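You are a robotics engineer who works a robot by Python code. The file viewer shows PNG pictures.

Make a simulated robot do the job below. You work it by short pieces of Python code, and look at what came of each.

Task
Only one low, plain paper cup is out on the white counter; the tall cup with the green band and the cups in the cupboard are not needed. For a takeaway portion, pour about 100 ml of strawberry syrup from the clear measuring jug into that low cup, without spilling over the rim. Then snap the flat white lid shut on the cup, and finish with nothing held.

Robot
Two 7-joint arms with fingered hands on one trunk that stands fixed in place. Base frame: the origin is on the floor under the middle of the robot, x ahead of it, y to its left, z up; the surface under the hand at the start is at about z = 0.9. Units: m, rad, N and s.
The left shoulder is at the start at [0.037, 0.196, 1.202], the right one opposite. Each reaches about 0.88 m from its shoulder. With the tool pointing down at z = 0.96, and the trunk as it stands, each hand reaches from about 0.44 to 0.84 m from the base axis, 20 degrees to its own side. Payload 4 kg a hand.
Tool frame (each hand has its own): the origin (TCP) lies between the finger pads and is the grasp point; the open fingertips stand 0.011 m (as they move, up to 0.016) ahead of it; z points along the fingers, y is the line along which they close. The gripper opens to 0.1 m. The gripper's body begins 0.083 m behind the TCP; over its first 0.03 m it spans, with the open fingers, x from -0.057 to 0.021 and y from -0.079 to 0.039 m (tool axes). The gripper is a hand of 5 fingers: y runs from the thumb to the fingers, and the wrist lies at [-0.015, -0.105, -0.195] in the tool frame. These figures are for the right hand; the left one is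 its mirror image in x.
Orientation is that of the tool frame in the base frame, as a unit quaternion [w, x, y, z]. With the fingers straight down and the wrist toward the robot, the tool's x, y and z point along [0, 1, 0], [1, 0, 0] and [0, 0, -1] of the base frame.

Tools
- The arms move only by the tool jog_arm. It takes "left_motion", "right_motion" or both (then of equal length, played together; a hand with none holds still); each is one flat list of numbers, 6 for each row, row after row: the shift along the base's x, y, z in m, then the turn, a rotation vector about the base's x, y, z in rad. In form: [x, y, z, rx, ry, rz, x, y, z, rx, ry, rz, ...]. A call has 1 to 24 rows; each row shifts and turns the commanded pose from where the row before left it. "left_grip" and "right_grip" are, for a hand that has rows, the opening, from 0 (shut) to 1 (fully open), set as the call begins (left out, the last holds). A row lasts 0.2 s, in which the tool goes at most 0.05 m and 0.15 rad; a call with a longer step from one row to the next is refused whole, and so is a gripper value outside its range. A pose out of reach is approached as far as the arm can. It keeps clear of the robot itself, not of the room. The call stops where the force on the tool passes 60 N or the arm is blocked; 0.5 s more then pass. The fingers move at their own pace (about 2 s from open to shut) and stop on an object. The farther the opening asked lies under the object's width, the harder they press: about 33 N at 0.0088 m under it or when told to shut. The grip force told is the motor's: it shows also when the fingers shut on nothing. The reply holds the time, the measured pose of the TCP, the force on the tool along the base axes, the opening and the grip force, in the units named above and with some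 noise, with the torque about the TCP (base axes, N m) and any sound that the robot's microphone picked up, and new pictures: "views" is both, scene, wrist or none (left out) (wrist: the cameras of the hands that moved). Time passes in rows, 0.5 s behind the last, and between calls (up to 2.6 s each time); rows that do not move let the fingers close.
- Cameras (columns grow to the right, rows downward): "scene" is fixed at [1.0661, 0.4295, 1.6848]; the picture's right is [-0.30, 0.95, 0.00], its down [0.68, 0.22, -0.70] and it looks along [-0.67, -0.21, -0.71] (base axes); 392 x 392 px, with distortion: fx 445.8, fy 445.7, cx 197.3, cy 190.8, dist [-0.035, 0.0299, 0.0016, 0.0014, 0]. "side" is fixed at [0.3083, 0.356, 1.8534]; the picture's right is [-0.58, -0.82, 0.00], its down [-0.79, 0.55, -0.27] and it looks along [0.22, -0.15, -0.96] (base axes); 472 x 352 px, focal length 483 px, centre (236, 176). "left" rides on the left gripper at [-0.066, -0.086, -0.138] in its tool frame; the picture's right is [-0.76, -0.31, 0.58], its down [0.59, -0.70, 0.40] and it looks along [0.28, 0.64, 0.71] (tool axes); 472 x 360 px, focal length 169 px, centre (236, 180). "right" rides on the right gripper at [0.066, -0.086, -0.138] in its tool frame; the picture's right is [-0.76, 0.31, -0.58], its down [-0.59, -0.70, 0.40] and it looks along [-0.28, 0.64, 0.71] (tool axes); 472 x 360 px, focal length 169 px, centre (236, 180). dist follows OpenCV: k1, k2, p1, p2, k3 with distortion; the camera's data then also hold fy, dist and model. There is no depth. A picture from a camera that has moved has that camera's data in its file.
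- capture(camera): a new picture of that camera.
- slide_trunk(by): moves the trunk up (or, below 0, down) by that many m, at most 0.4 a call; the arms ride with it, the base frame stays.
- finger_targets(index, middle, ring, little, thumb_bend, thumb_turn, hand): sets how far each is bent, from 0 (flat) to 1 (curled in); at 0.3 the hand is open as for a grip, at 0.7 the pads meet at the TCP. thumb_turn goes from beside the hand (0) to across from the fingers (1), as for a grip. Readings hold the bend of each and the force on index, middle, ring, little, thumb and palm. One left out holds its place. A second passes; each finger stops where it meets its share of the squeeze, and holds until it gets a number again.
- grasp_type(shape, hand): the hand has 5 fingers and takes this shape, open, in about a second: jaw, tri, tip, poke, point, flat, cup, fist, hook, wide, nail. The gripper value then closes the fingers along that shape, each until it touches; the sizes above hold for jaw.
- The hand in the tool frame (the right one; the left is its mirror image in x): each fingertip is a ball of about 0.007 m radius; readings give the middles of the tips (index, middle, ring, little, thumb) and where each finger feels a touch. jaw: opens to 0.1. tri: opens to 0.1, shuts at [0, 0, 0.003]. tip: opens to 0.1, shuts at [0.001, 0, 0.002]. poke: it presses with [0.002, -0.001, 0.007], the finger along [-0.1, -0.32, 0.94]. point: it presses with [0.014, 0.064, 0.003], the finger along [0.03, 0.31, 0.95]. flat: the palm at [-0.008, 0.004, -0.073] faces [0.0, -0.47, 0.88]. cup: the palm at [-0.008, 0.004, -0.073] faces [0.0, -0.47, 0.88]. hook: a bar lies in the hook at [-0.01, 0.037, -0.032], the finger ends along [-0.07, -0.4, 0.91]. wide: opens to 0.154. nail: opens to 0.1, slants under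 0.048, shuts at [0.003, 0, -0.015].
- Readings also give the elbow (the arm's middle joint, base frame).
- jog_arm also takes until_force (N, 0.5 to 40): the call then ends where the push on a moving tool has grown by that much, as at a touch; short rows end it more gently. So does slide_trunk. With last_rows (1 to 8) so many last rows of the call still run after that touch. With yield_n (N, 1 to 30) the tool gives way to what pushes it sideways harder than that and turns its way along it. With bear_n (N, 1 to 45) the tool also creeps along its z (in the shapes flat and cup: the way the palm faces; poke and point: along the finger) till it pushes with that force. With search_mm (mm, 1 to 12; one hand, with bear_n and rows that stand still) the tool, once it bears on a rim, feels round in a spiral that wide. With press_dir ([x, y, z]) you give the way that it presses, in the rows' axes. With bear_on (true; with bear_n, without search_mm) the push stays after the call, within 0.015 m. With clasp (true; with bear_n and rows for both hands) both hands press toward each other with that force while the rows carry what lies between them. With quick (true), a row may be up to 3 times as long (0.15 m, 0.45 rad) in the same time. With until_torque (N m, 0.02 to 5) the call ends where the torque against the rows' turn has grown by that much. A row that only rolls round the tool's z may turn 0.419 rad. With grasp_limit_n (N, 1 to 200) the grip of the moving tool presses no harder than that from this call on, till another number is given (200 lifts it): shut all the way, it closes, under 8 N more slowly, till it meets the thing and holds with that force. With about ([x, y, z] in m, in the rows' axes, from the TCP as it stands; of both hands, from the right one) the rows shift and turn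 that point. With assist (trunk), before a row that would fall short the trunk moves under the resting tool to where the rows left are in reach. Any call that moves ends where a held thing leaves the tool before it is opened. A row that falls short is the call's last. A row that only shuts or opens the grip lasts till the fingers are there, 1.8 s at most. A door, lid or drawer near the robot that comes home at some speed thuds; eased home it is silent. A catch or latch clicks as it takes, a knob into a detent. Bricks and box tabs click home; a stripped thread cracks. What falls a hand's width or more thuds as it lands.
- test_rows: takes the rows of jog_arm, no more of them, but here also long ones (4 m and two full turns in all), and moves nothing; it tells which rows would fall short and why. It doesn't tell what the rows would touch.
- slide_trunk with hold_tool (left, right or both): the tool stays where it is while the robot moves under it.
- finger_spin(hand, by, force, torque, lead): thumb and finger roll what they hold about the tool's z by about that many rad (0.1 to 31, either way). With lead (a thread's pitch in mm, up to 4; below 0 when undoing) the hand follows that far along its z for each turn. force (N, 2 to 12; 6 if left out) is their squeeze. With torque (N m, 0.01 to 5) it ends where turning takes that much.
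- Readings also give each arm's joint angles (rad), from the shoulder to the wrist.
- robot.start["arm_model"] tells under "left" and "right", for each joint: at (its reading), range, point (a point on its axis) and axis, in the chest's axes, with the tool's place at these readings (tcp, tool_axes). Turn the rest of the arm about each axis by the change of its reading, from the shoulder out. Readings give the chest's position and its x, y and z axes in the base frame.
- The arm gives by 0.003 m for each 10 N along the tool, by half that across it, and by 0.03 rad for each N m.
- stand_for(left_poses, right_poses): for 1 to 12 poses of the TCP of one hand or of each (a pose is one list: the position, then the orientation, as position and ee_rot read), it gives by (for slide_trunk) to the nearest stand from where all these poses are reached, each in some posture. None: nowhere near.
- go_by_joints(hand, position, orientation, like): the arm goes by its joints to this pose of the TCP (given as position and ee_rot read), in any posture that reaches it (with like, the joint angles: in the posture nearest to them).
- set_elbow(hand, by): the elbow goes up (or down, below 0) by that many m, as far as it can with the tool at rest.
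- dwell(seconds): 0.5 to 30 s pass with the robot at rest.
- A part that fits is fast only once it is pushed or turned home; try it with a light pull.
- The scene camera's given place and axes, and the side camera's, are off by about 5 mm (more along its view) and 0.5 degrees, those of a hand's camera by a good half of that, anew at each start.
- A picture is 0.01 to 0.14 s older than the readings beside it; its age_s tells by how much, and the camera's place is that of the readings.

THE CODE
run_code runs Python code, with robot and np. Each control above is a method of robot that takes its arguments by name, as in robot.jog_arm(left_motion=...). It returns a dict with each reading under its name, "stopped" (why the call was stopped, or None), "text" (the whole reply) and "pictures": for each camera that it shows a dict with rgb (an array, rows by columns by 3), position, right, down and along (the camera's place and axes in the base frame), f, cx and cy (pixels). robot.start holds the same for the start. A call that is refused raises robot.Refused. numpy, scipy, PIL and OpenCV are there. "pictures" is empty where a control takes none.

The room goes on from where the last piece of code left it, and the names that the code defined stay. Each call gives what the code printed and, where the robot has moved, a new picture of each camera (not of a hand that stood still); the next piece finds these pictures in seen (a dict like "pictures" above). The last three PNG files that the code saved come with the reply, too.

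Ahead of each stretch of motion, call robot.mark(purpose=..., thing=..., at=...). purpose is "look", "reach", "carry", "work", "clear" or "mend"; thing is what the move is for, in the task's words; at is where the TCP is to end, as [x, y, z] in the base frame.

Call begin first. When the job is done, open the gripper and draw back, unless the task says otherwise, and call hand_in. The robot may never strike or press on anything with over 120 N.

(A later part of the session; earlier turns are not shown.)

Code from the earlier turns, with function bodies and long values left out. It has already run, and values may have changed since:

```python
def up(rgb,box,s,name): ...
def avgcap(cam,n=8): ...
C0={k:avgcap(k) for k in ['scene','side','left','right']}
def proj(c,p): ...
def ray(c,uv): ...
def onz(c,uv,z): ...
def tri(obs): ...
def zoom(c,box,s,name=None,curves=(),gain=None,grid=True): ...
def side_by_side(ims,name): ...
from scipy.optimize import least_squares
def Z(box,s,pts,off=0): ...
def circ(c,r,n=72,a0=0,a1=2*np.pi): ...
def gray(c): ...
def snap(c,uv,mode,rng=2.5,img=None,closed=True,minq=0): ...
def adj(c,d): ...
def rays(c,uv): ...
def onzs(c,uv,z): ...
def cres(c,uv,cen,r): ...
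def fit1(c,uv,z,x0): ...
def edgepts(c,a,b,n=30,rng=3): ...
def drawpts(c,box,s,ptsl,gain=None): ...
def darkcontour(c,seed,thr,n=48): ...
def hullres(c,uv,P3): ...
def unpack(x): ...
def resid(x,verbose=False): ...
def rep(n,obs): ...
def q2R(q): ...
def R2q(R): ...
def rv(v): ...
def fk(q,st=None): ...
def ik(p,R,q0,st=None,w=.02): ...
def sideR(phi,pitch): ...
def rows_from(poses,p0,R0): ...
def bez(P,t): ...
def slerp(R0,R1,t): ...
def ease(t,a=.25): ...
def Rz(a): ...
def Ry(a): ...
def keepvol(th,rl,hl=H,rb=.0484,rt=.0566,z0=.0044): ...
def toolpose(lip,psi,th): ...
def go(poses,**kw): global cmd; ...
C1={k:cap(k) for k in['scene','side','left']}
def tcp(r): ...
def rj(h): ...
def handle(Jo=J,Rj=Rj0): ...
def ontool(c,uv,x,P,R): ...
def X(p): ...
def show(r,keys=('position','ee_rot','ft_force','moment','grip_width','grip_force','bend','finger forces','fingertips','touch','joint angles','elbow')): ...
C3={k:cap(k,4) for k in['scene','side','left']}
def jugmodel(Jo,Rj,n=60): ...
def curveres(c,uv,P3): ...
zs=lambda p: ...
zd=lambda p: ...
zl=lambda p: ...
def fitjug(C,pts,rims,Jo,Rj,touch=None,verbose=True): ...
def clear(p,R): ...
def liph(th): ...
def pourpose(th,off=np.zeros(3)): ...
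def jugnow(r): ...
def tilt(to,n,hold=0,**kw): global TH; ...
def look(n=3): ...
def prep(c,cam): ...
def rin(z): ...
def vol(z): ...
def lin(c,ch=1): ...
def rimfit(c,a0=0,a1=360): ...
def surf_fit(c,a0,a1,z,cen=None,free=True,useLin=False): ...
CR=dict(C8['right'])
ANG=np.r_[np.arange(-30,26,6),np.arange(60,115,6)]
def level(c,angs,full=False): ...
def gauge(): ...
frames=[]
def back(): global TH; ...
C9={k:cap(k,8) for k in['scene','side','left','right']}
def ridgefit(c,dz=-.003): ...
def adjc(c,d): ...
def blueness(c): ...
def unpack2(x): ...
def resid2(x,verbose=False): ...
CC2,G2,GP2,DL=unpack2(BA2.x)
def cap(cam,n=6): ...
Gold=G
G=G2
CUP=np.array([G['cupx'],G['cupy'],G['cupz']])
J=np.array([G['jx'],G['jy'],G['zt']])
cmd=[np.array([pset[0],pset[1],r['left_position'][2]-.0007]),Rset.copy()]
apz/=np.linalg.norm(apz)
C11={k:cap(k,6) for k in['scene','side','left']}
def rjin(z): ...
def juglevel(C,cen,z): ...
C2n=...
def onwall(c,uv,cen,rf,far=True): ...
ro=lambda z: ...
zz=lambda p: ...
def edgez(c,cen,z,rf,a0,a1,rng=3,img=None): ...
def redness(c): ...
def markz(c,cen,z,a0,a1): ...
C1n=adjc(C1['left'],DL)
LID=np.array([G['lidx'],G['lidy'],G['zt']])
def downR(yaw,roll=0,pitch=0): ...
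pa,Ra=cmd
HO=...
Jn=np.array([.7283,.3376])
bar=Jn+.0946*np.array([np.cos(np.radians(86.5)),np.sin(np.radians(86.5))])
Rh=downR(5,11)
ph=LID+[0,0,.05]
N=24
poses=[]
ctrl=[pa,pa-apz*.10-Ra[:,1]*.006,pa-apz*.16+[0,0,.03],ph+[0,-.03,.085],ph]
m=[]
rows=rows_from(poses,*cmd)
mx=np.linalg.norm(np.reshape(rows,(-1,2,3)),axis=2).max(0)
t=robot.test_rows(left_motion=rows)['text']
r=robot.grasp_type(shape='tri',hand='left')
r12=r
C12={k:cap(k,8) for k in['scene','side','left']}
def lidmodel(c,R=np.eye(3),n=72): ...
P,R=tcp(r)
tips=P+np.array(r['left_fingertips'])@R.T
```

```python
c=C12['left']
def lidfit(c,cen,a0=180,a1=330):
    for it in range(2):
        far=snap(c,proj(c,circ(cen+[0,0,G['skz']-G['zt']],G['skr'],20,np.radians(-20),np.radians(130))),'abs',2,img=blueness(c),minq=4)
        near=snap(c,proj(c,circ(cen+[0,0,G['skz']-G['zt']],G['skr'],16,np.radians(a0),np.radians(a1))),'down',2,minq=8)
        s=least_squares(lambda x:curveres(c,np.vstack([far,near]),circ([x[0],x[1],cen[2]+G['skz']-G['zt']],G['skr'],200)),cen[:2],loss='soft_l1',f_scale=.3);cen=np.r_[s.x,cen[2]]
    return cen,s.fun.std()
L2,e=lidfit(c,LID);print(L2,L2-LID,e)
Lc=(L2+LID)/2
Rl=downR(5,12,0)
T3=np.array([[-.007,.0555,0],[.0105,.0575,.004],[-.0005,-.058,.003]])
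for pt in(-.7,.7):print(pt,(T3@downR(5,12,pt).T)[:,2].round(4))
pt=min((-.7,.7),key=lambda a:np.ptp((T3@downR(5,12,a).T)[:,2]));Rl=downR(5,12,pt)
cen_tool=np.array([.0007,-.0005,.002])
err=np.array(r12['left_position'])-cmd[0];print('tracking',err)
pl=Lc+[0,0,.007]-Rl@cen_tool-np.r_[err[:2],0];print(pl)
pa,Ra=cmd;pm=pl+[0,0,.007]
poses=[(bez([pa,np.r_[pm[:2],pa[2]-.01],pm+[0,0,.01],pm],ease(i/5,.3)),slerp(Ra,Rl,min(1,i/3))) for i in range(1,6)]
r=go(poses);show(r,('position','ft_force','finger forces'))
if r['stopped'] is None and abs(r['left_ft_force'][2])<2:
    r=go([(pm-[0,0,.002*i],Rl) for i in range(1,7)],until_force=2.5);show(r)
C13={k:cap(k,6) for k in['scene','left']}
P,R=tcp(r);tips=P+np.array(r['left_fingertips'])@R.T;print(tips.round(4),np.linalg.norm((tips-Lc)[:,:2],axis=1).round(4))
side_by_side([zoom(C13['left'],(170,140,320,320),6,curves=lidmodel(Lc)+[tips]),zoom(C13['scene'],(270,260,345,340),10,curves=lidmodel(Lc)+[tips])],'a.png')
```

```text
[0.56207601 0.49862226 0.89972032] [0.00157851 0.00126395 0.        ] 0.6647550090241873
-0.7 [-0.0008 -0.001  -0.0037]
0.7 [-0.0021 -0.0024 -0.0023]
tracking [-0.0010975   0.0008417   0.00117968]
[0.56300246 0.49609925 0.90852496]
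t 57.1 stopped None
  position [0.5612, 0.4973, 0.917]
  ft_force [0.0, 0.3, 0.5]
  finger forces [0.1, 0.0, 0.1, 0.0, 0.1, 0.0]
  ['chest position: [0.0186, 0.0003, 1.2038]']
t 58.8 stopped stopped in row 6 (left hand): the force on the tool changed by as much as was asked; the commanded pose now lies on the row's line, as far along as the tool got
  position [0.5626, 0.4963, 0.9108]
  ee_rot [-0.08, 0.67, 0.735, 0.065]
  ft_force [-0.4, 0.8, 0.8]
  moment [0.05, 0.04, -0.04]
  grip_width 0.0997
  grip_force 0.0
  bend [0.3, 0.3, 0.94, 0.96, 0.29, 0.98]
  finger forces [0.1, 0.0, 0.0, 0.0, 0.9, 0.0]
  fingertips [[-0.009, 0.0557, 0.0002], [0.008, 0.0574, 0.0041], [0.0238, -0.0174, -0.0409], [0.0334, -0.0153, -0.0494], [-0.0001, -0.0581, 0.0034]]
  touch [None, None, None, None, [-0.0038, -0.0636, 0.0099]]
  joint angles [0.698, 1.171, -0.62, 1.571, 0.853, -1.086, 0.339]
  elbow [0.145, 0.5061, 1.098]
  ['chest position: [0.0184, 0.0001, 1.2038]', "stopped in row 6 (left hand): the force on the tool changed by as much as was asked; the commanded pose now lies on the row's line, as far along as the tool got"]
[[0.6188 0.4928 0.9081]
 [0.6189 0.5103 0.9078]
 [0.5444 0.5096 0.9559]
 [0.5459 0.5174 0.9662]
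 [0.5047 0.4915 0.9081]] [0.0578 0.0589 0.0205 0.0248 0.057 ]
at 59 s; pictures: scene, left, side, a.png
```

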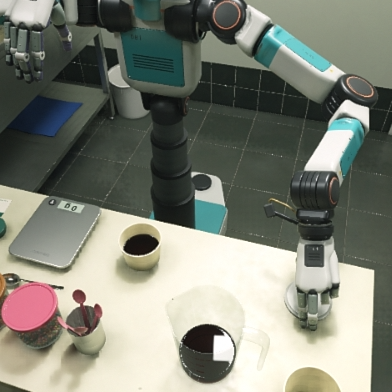

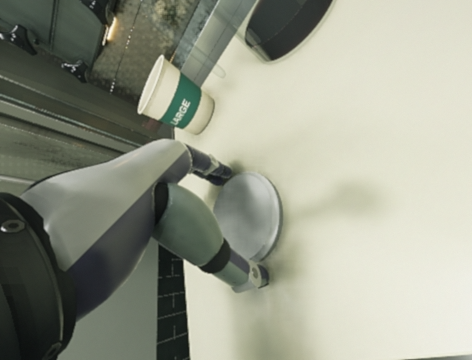

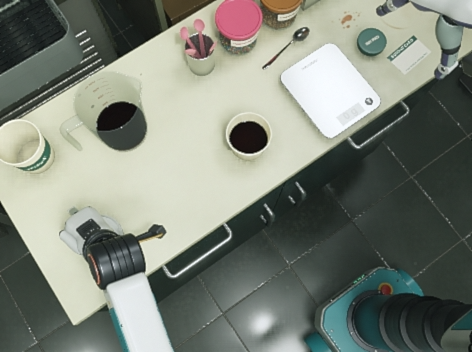

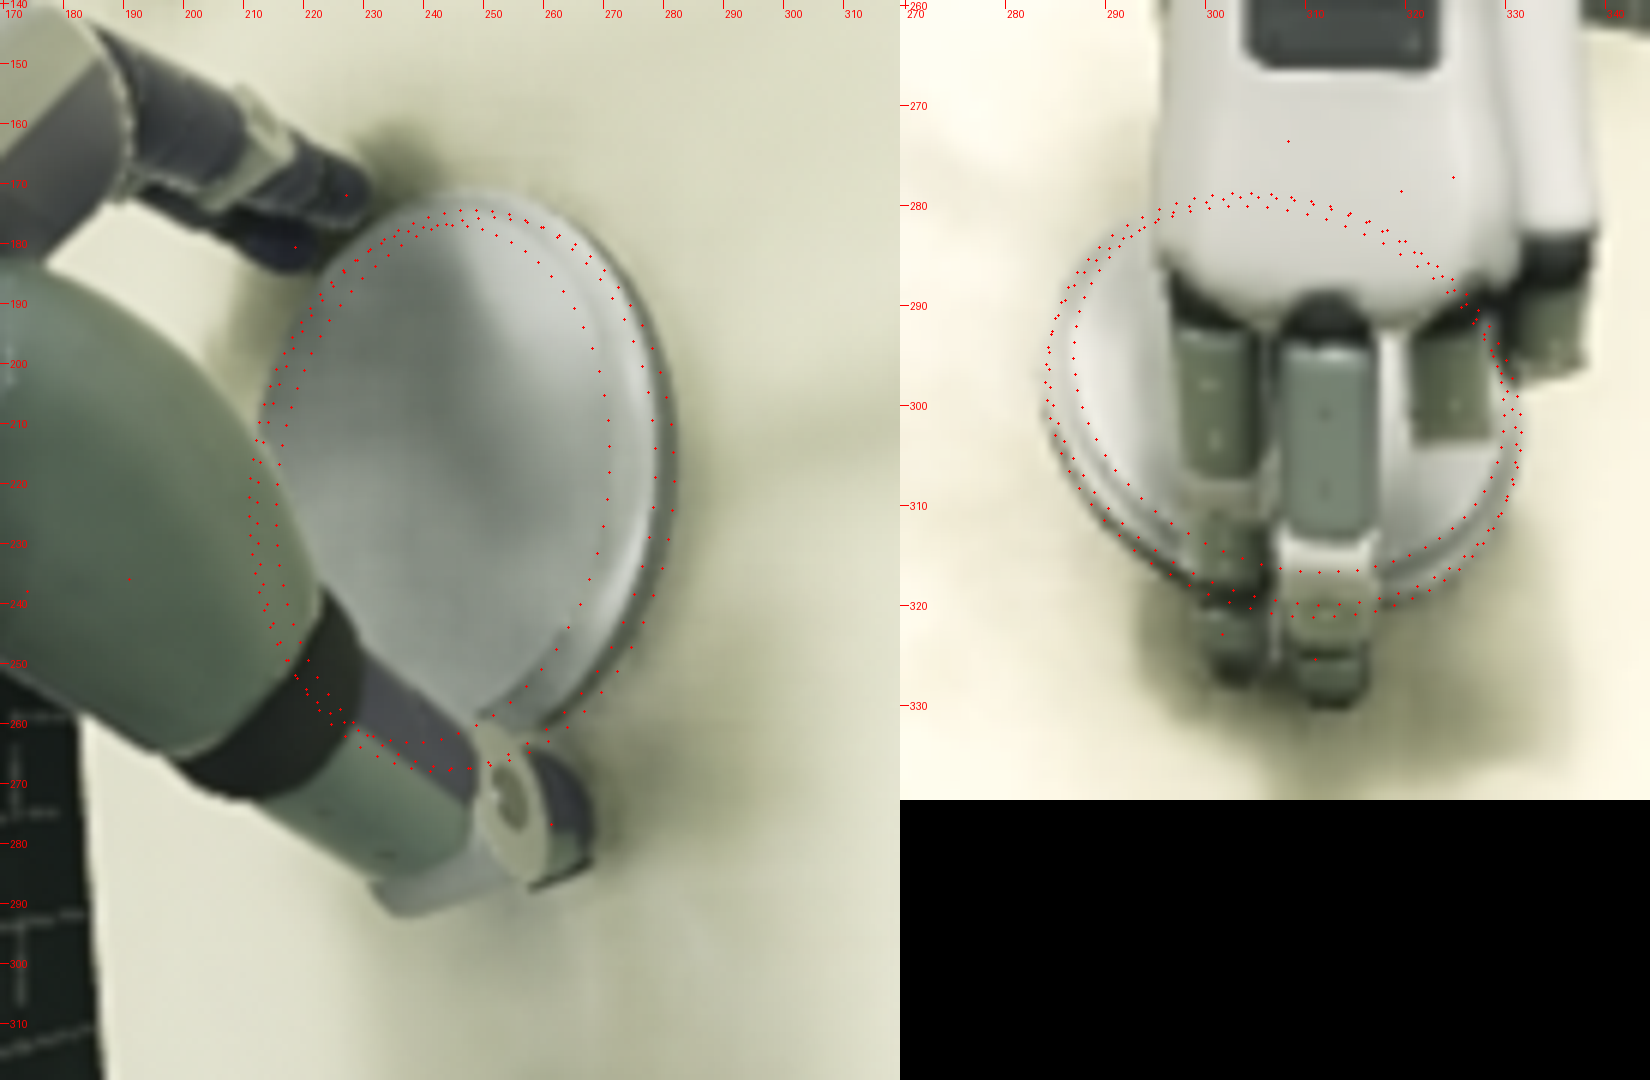

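```python
r=robot.jog_arm(left_motion=[0]*6*6,left_grip=0.0,grasp_limit_n=12,bear_n=3);show(r)
C14={k:cap(k,4) for k in['scene','left']}
P,R=tcp(r);tips=P+np.array(r['left_fingertips'])@R.T;print(tips.round(4))
print([ (P+R@np.array(t)).round(4) for t in (r['left_touch'] or []) if t is not None])
side_by_side([zoom(C14['left'],(170,140,320,320),6,curves=lidmodel(Lc)+[tips]),zoom(C14['scene'],(270,260,345,340),10,curves=lidmodel(Lc)+[tips])],'a.png')
```

```text
t 60.9 stopped None
  position [0.5622, 0.4959, 0.9111]
  ee_rot [-0.081, 0.67, 0.735, 0.065]
  ft_force [-0.5, 0.7, 2.7]
  moment [-0.02, 0.13, -0.04]
  grip_width 0.0908
  grip_force 5.6
  bend [0.32, 0.35, 0.98, 1.0, 0.34, 0.99]
  finger forces [1.9, 2.8, 0.0, 0.0, 6.2, 0.1]
  fingertips [[-0.0091, 0.0543, 0.0012], [0.0096, 0.0509, 0.0023], [0.0229, -0.0186, -0.0482], [0.0318, -0.017, -0.0563], [0.0017, -0.0529, 0.0024]]
  touch [[-0.0071, 0.0484, 0.0015], [0.0083, 0.046, 0.0041], None, None, [-0.0003, -0.0494, 0.0062]]
  joint angles [0.7, 1.169, -0.62, 1.571, 0.855, -1.093, 0.337]
  elbow [0.145, 0.5061, 1.098]
  ['left_mean force: [-0.32, 0.23, 3.25]', 'chest position: [0.0183, 0.0001, 1.2038]']
[[0.617  0.4924 0.9073]
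 [0.6119 0.5105 0.9102]
 [0.5432 0.5066 0.9632]
 [0.5442 0.5138 0.973 ]
 [0.5093 0.4931 0.9098]]
[array([0.611 , 0.4938, 0.9075]), array([0.6071, 0.5091, 0.9082]), array([0.5128, 0.4922, 0.9056])]
at 61 s; pictures: scene, left, side, a.png
```

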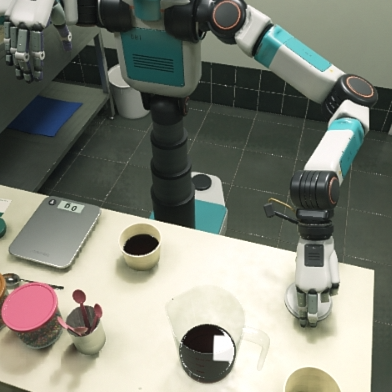

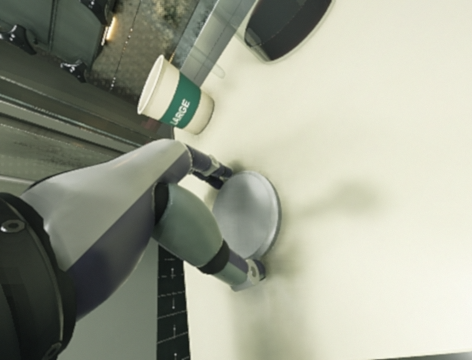

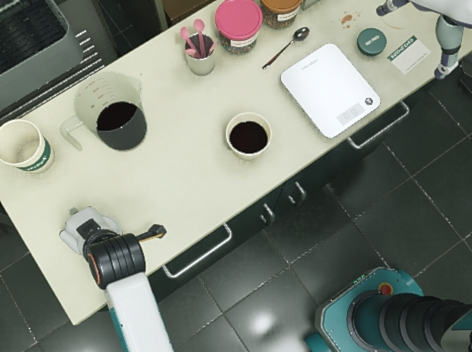

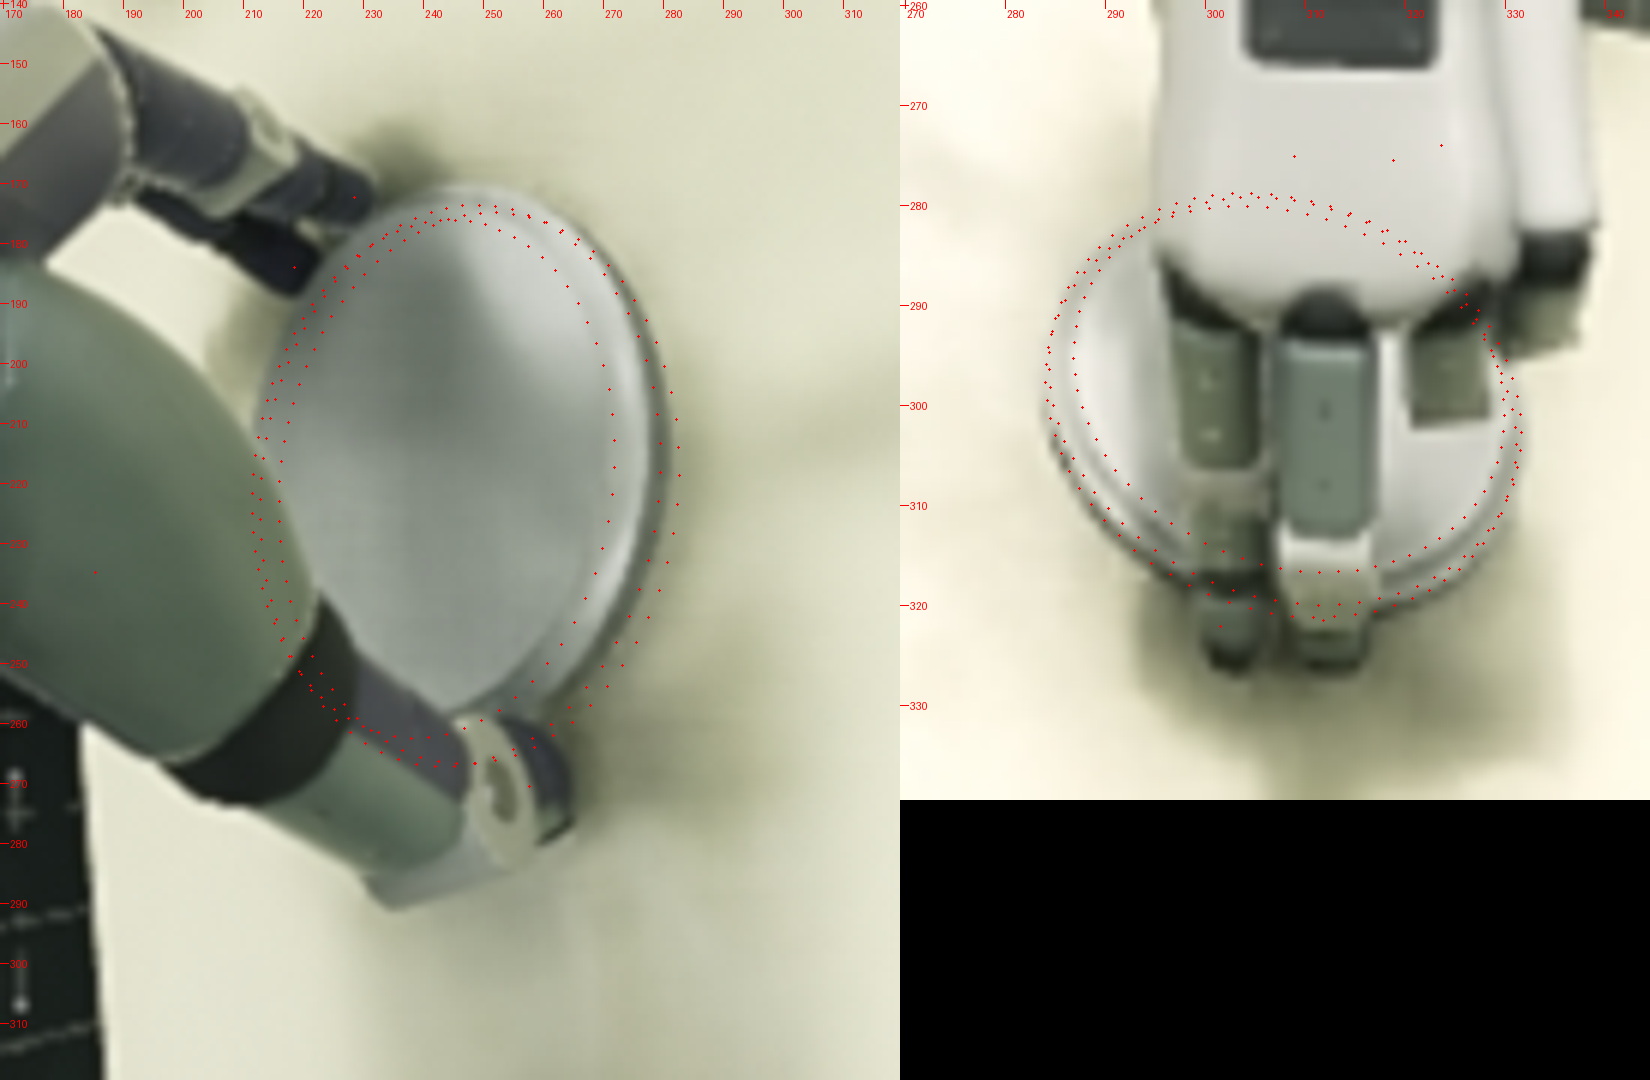

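```python
r14=r
cmd=[np.array(r['left_position'])-[0,0,.001],Rl.copy()]
robot.mark(purpose='carry',thing='flat white lid',at=[float(CUP[0]),float(CUP[1]),float(CUP[2]+.006)])
pa,Ra=cmd
r=go([(pa+[0,0,h],Ra) for h in(0,0,.001,.003,.007,.013,.021,.028,.032)]);show(r);r15=r
C15={k:cap(k,6) for k in['scene','left','side']}
P14,R14=tcp(r14);P,R=tcp(r);Lt=R14.T@(Lc-P14);LRt=R14.T
tips=P+np.array(r['left_fingertips'])@R.T
side_by_side([zoom(C15['left'],(170,140,320,320),6,curves=lidmodel(P+R@Lt,R@LRt)+[tips]),zoom(C15['scene'],(270,250,345,330),10,curves=lidmodel(P+R@Lt,R@LRt)+[tips])],'a.png')
```

```text
t 63.4 stopped stopped in row 9 (left hand): the held thing left the tool; the commanded pose is now the measured one
  position [0.5619, 0.4962, 0.9413]
  ee_rot [-0.081, 0.67, 0.735, 0.065]
  ft_force [0.2, 0.2, -0.4]
  moment [-0.03, -0.02, 0.01]
  grip_width 0.0592
  grip_force 0.1
  bend [0.49, 0.47, 0.94, 0.96, 0.44, 1.0]
  finger forces [0.0, 0.0, 0.1, 0.0, 0.0, 0.0]
  fingertips [[-0.0083, 0.0326, 0.0039], [0.0095, 0.0363, 0.0035], [0.0241, -0.0167, -0.0408], [0.0327, -0.0161, -0.0491], [-0.0009, -0.0394, 0.0033]]
  touch None
  joint angles [0.742, 1.187, -0.6, 1.597, 0.887, -1.154, 0.321]
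  elbow [0.1491, 0.5067, 1.1095]
  ['chest position: [0.0185, 0.0003, 1.2038]', 'stopped in row 9 (left hand): the held thing left the tool; the commanded pose is now the measured one']
at 66 s; pictures: scene, left, side, a.png
```

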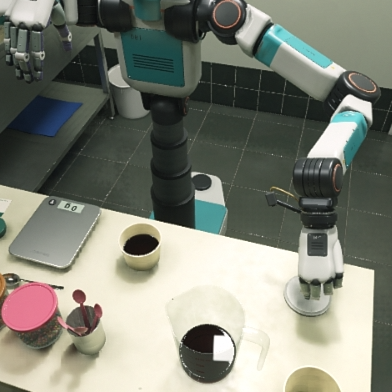

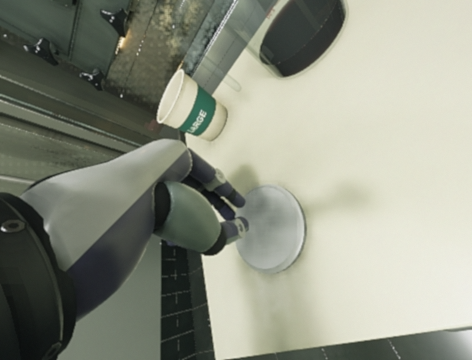

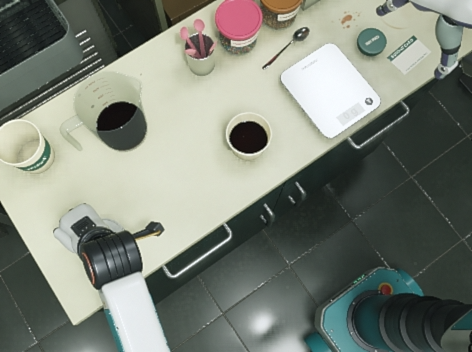

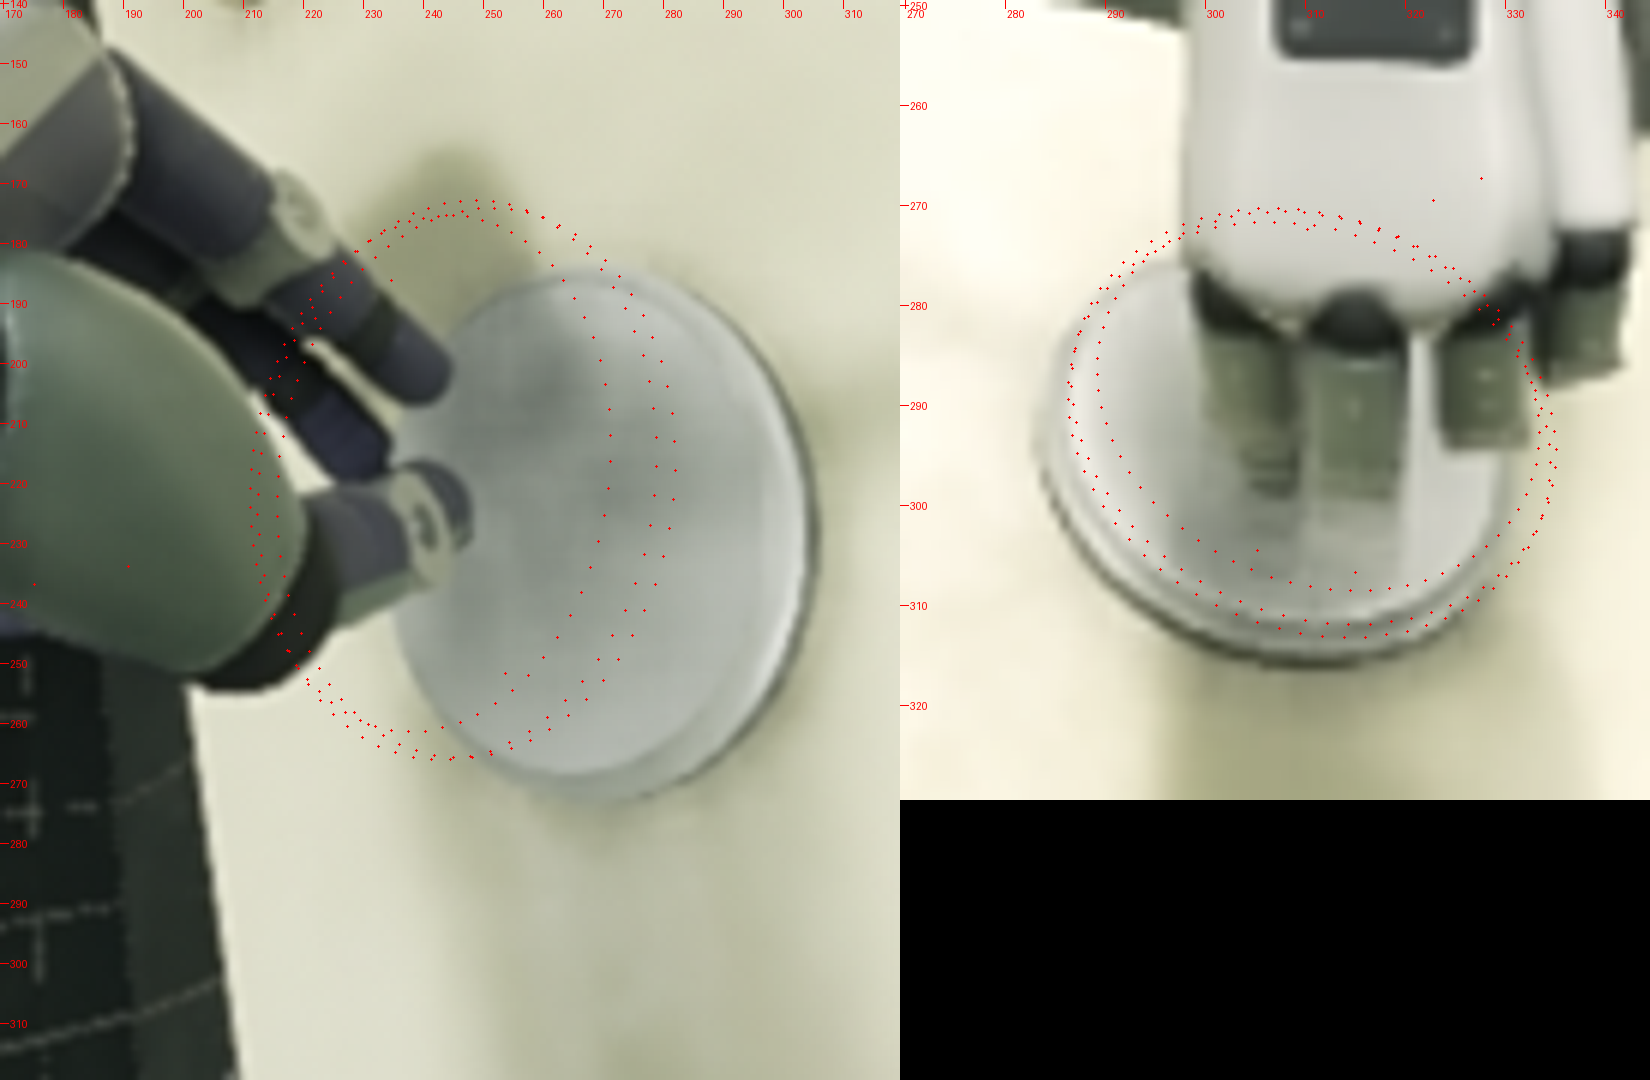

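```python
C16={k:cap(k,8) for k in['scene','left','side']}
def lidfit_scene(c,cen):
    for it in range(3):
        pts=snap(c,proj(c,circ(cen+[0,0,G['skz']-G['zt']],G['skr'],24,np.radians(-80),np.radians(75))),'down',2,minq=10)
        s=least_squares(lambda x:curveres(c,pts,circ([x[0],x[1],cen[2]+G['skz']-G['zt']],G['skr'],200)),cen[:2],loss='soft_l1',f_scale=.3);cen=np.r_[s.x,cen[2]]
    return cen,s.fun.std()
print('ref scene',lidfit_scene(CC2['scene'],LID),LID)
print('C13 scene',lidfit_scene(C13['scene'],LID),'hand',lidfit(C13['left'],LID+[.003,0,0]))
g=LID+[-.0105,.001,0]
Ls,e=lidfit_scene(C16['scene'],g);print('scene',Ls,e)
Lh,e=lidfit(C16['left'],g);print('hand',Lh,e)
c=C16['left']
print('near edge',onzs(c,edgepts(c,(225,357),(420,322),8,4),G['zt'])[:,:2].round(4).tolist())
side_by_side([zoom(C16['left'],(200,160,330,300),6,curves=lidmodel(Lh)),zoom(C16['scene'],(270,260,345,330),10,curves=lidmodel(Ls))],'a.png')
```

```text
ref scene (array([0.56022473, 0.49772414, 0.89972032]), np.float64(0.0890826935358017)) [0.5604975  0.4973583  0.89972032]
C13 scene (array([0.56127805, 0.49785546, 0.89972032]), np.float64(0.36253340249693866)) hand (array([0.56394986, 0.49629269, 0.89972032]), np.float64(0.6087237300290174))
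scene [0.55130837 0.49558466 0.89972032] 0.08929564743391906
hand [0.55141542 0.49662841 0.89972032] 0.9670433643863834
near edge [[0.4512, 0.605], [0.4509, 0.5617]]
at 66 s; pictures: a.png
```

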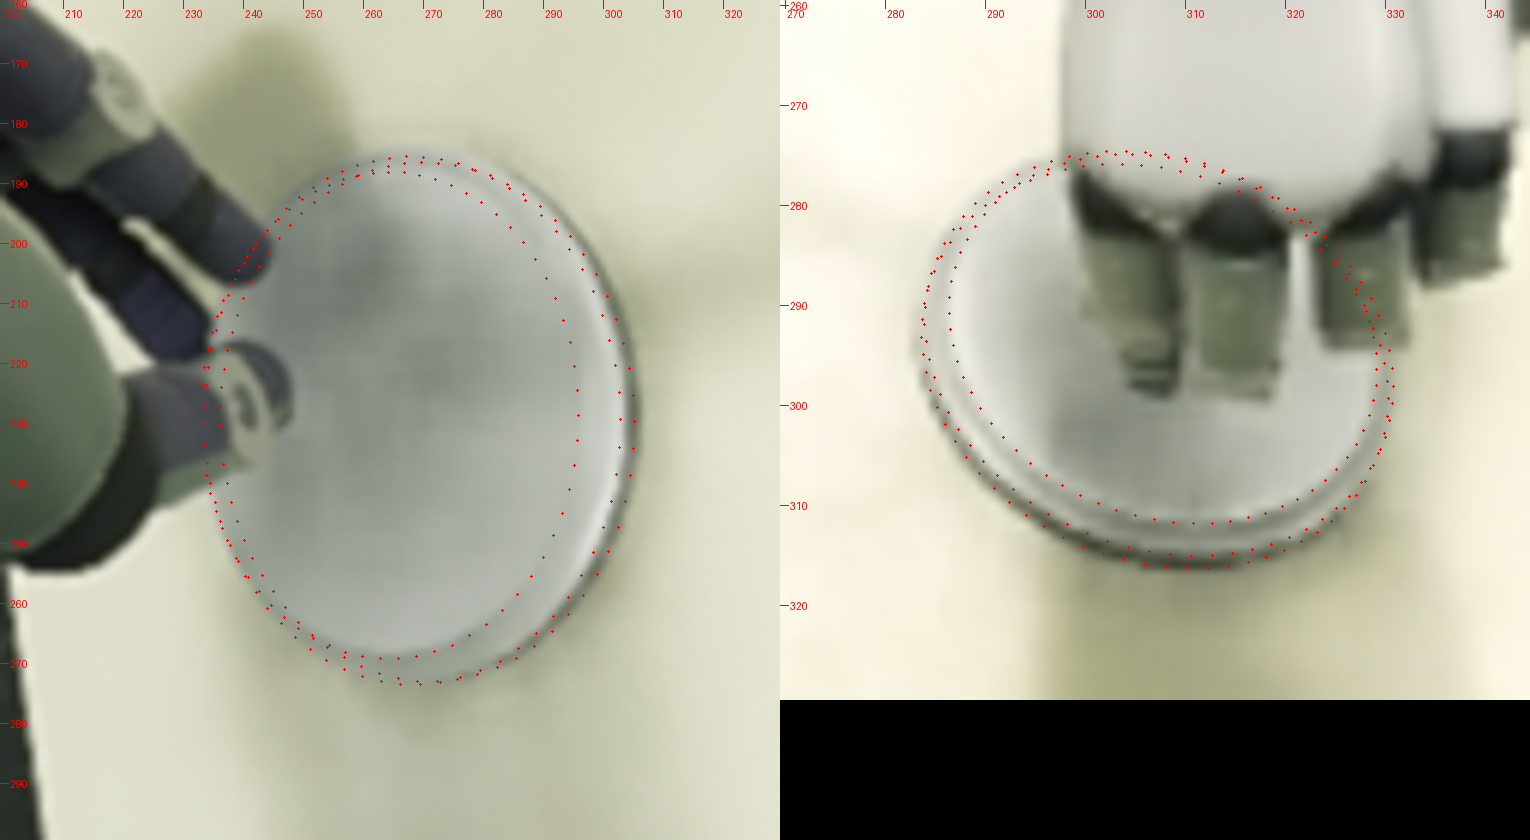

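```python
L3=np.array([.5515,.4955,G['zt']])
cmd=[np.array(r15['left_position']),q2R(r15['left_ee_rot'])]
Rd=downR(4,11,1.2);ydir=Rd[:,1]*[1,1,0];ydir/=np.linalg.norm(ydir)
pd=np.r_[(L3-Rd@cen_tool)[:2],.9112]
pe=pd-ydir*((pd[0]-.486)/ydir[0])
robot.mark(purpose='mend',thing='flat white lid',at=[float(v) for v in pe])
pa,Ra=cmd
hs=[0,0,0,0,.01,.04,.1,.2,.36,.56,.76,.9,.98,1]
poses=[(np.r_[pa[:2]+(pd-pa)[:2]*ease(min(1,(i+1)/8),.3),pa[2]+(pd[2]-pa[2])*h],slerp(Ra,Rd,min(1,(i+1)/8))) for i,h in enumerate(hs)]
r=go(poses,left_grip=1.0);show(r,('position','ft_force','grip_width','finger forces','fingertips','touch'))
ok=r['stopped'] is None and r['left_grip_width']>.098 and r['left_ft_force'][2]<2.5
print(ok,np.array(r['left_position'])-pd)
if ok:
    dz=np.clip(.9118-r['left_position'][2],-.001,.001)
    N=10;poses=[(pd+(pe-pd)*ease(i/N,.3)+[0,0,dz],Rd) for i in range(1,N+1)]
    r=go(poses);show(r)
C17={k:cap(k,6) for k in['scene','left','side']}
P,R=tcp(r);tips=P+np.array(r['left_fingertips'])@R.T;print(tips.round(4))
g=np.r_[(pe+ydir*.003)[:2],G['zt']]
edge=np.array([[.451,y,G['zt']] for y in np.linspace(.4,.6,60)])
side_by_side([zoom(C17['left'],(170,140,320,320),6,curves=lidmodel(g)+[tips,edge]),zoom(C17['scene'],(260,225,345,315),9,curves=lidmodel(g)+[tips,edge])],'a.png')
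```

```text
t 68.6 stopped None
  position [0.5522, 0.4948, 0.9114]
  ft_force [-0.1, 0.3, 0.2]
  grip_width 0.0997
  finger forces [0.1, 0.0, 0.0, 0.1, 0.0, 0.0]
  fingertips [[-0.0093, 0.0557, -0.0002], [0.0078, 0.0564, 0.0037], [0.0241, -0.0167, -0.0408], [0.0327, -0.0161, -0.0491], [-0.0008, -0.0581, 0.0033]]
  touch None
  ['chest position: [0.0186, 0.0003, 1.2038]']
True [8.51370464e-05 3.26284629e-04 2.00000000e-04]
t 70.9 stopped None
  position [0.4859, 0.4898, 0.9119]
  ee_rot [-0.074, 0.677, 0.73, 0.057]
  ft_force [0.3, -0.2, 0.5]
  moment [-0.02, 0.01, -0.02]
  grip_width 0.0997
  grip_force 0.1
  bend [0.3, 0.3, 0.94, 0.96, 0.28, 0.98]
  finger forces [0.0, 0.1, 0.0, 0.0, 0.0, 0.0]
  fingertips [[-0.0093, 0.0557, -0.0002], [0.0078, 0.0564, 0.0037], [0.0241, -0.0167, -0.0408], [0.0327, -0.0161, -0.0491], [-0.0008, -0.0581, 0.0033]]
  touch None
  joint angles [0.449, 1.463, -0.588, 1.848, 0.934, -0.932, 0.548]
  elbow [0.0791, 0.5342, 1.1623]
  ['chest position: [0.0185, 0.0002, 1.2038]']
[[0.5421 0.4849 0.9094]
 [0.5414 0.5025 0.9088]
 [0.4688 0.5047 0.9567]
 [0.469  0.5116 0.9665]
 [0.4279 0.4852 0.9095]]
at 71 s; pictures: scene, left, side, a.png
```

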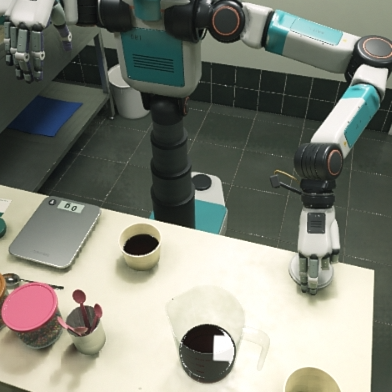

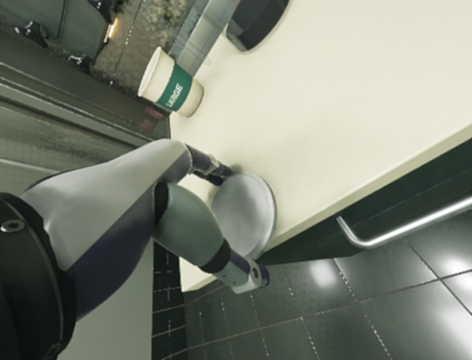

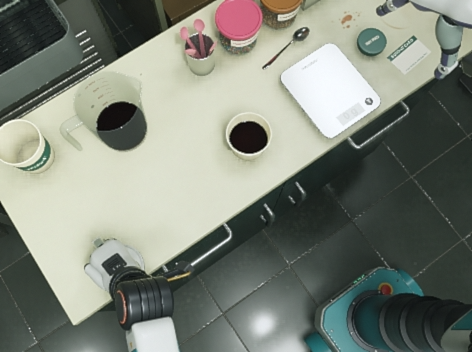

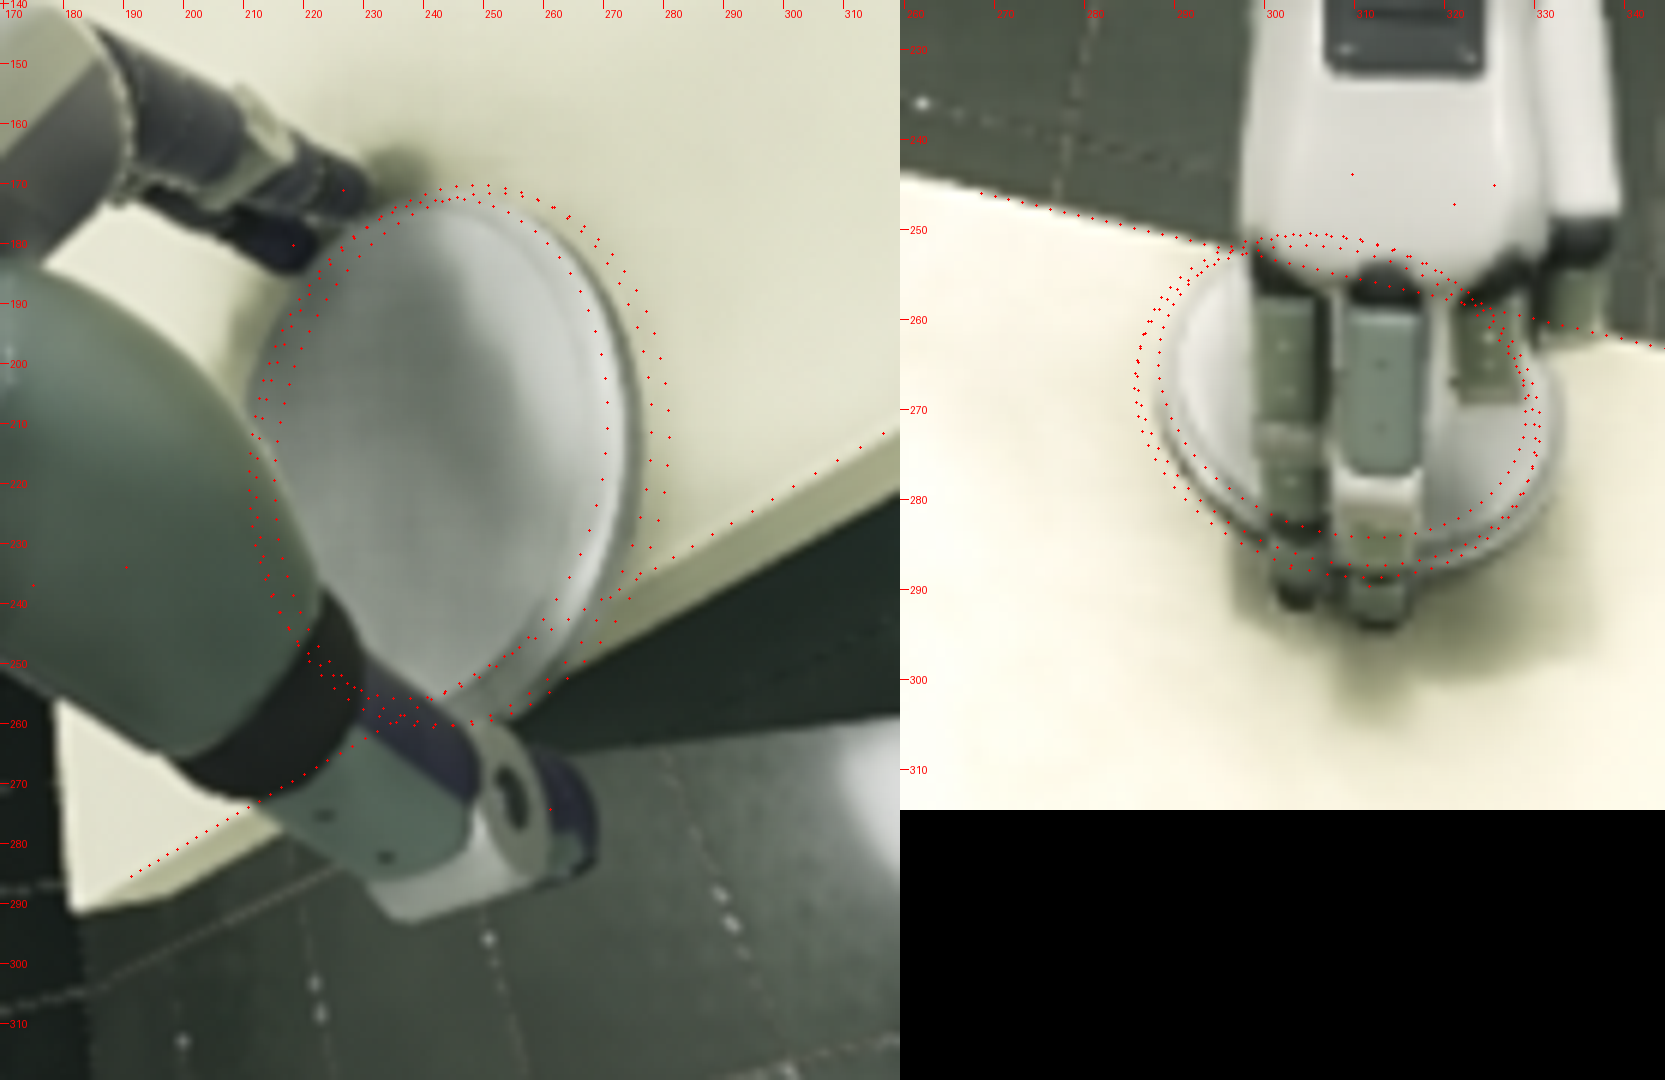

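```python
def lidfit_scene2(c,cen,arcs=((-115,-45),(45,100))):
    for it in range(3):
        pts=np.vstack([snap(c,proj(c,circ(cen+[0,0,G['skz']-G['zt']],G['skr'],10,np.radians(a),np.radians(b))),'down',2,minq=8) for a,b in arcs])
        s=least_squares(lambda x:curveres(c,pts,circ([x[0],x[1],cen[2]+G['skz']-G['zt']],G['skr'],200)),cen[:2],loss='soft_l1',f_scale=.3);cen=np.r_[s.x,cen[2]]
    return cen,s.fun.std()
L4,e=lidfit_scene2(C17['scene'],g+[0,.005,0],((-75,-30),(30,75)));print(L4,e,lidfit(C17['left'],g+[0,.005,0],200,320))
L4=np.array([np.clip(L4[0],.486,.491),np.clip(L4[1],.493,.497),G['zt']])
Rq=downR(4,10.5,-3.2)
F=np.array([.001,.056,.002])
Ft=np.r_[L4[:2]+ydir[:2]*.0555,G['zt']+.0075]-Rq[:,0]*[1,1,0]*.0005
pq=Ft-Rq@F;print(pq,pq-cmd[0])
pa,Ra=cmd;Fa=pa+Ra@F
poses=[]
for i in range(1,5):
    s=ease(i/4,.3);R_=slerp(Ra,Rq,s);poses.append((Fa+(Ft-Fa)*s-R_@F,R_))
robot.mark(purpose='mend',thing='flat white lid',at=[float(v) for v in pq])
r=go(poses);show(r,('position','ft_force','finger forces','touch'))
r=robot.jog_arm(left_motion=[0]*6*9,left_grip=0.0,grasp_limit_n=10,bear_n=2);show(r);r18=r
C18={k:cap(k,5) for k in['scene','left']}
P,R=tcp(r);tips=P+np.array(r['left_fingertips'])@R.T;print(tips.round(4))
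print([ (P+R@np.array(t)).round(4) for t in (r['left_touch'] or []) if t is not None])
side_by_side([zoom(C18['left'],(170,140,320,320),6,curves=lidmodel(L4)+[tips,edge]),zoom(C18['scene'],(260,225,345,315),9,curves=lidmodel(L4)+[tips,edge])],'a.png')
```

```text
[0.48884646 0.49555598 0.89972032] 0.09502268980735208 (array([0.48999004, 0.49437279, 0.89972032]), np.float64(0.7986066774653887))
[0.48839603 0.49447463 0.90592787] [ 0.00239603  0.00488974 -0.00567213]
t 72.1 stopped None
  position [0.4875, 0.4952, 0.906]
  ft_force [-0.2, 0.1, -0.1]
  finger forces [0.1, 0.2, 0.0, 0.0, 0.0, 0.0]
  touch None
  ['chest position: [0.0186, 0.0003, 1.2038]']
t 74.7 stopped None
  position [0.4888, 0.4943, 0.9066]
  ee_rot [-0.048, 0.681, 0.726, 0.084]
  ft_force [-0.3, -0.4, 1.5]
  moment [0.01, -0.08, 0.0]
  grip_width 0.0913
  grip_force 10.0
  bend [0.32, 0.34, 1.0, 1.0, 0.34, 0.98]
  finger forces [6.0, 4.8, 0.1, 0.0, 9.9, 0.0]
  fingertips [[-0.0086, 0.0532, 0.0011], [0.0095, 0.0521, 0.0045], [0.023, -0.02, -0.0547], [0.0318, -0.0159, -0.0638], [-0.0004, -0.053, 0.0033]]
  touch [[-0.0082, 0.0487, 0.0017], [0.0075, 0.0491, 0.005], None, None, [0.0005, -0.0481, 0.0031]]
  joint angles [0.393, 1.51, -0.606, 1.857, 0.867, -0.787, 0.627]
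  elbow [0.0736, 0.5407, 1.1742]
  ['left_mean force: [-0.42, -0.22, 1.98]', 'chest position: [0.0184, 0.0001, 1.2038]']
[[0.5425 0.4892 0.9069]
 [0.5403 0.5075 0.9069]
 [0.4649 0.5054 0.9634]
 [0.4679 0.5126 0.9742]
 [0.4362 0.4914 0.9003]]
[array([0.538 , 0.4894, 0.9062]), array([0.5375, 0.5055, 0.9059]), array([0.441 , 0.4926, 0.9009])]
at 75 s; pictures: scene, left, side, a.png
```

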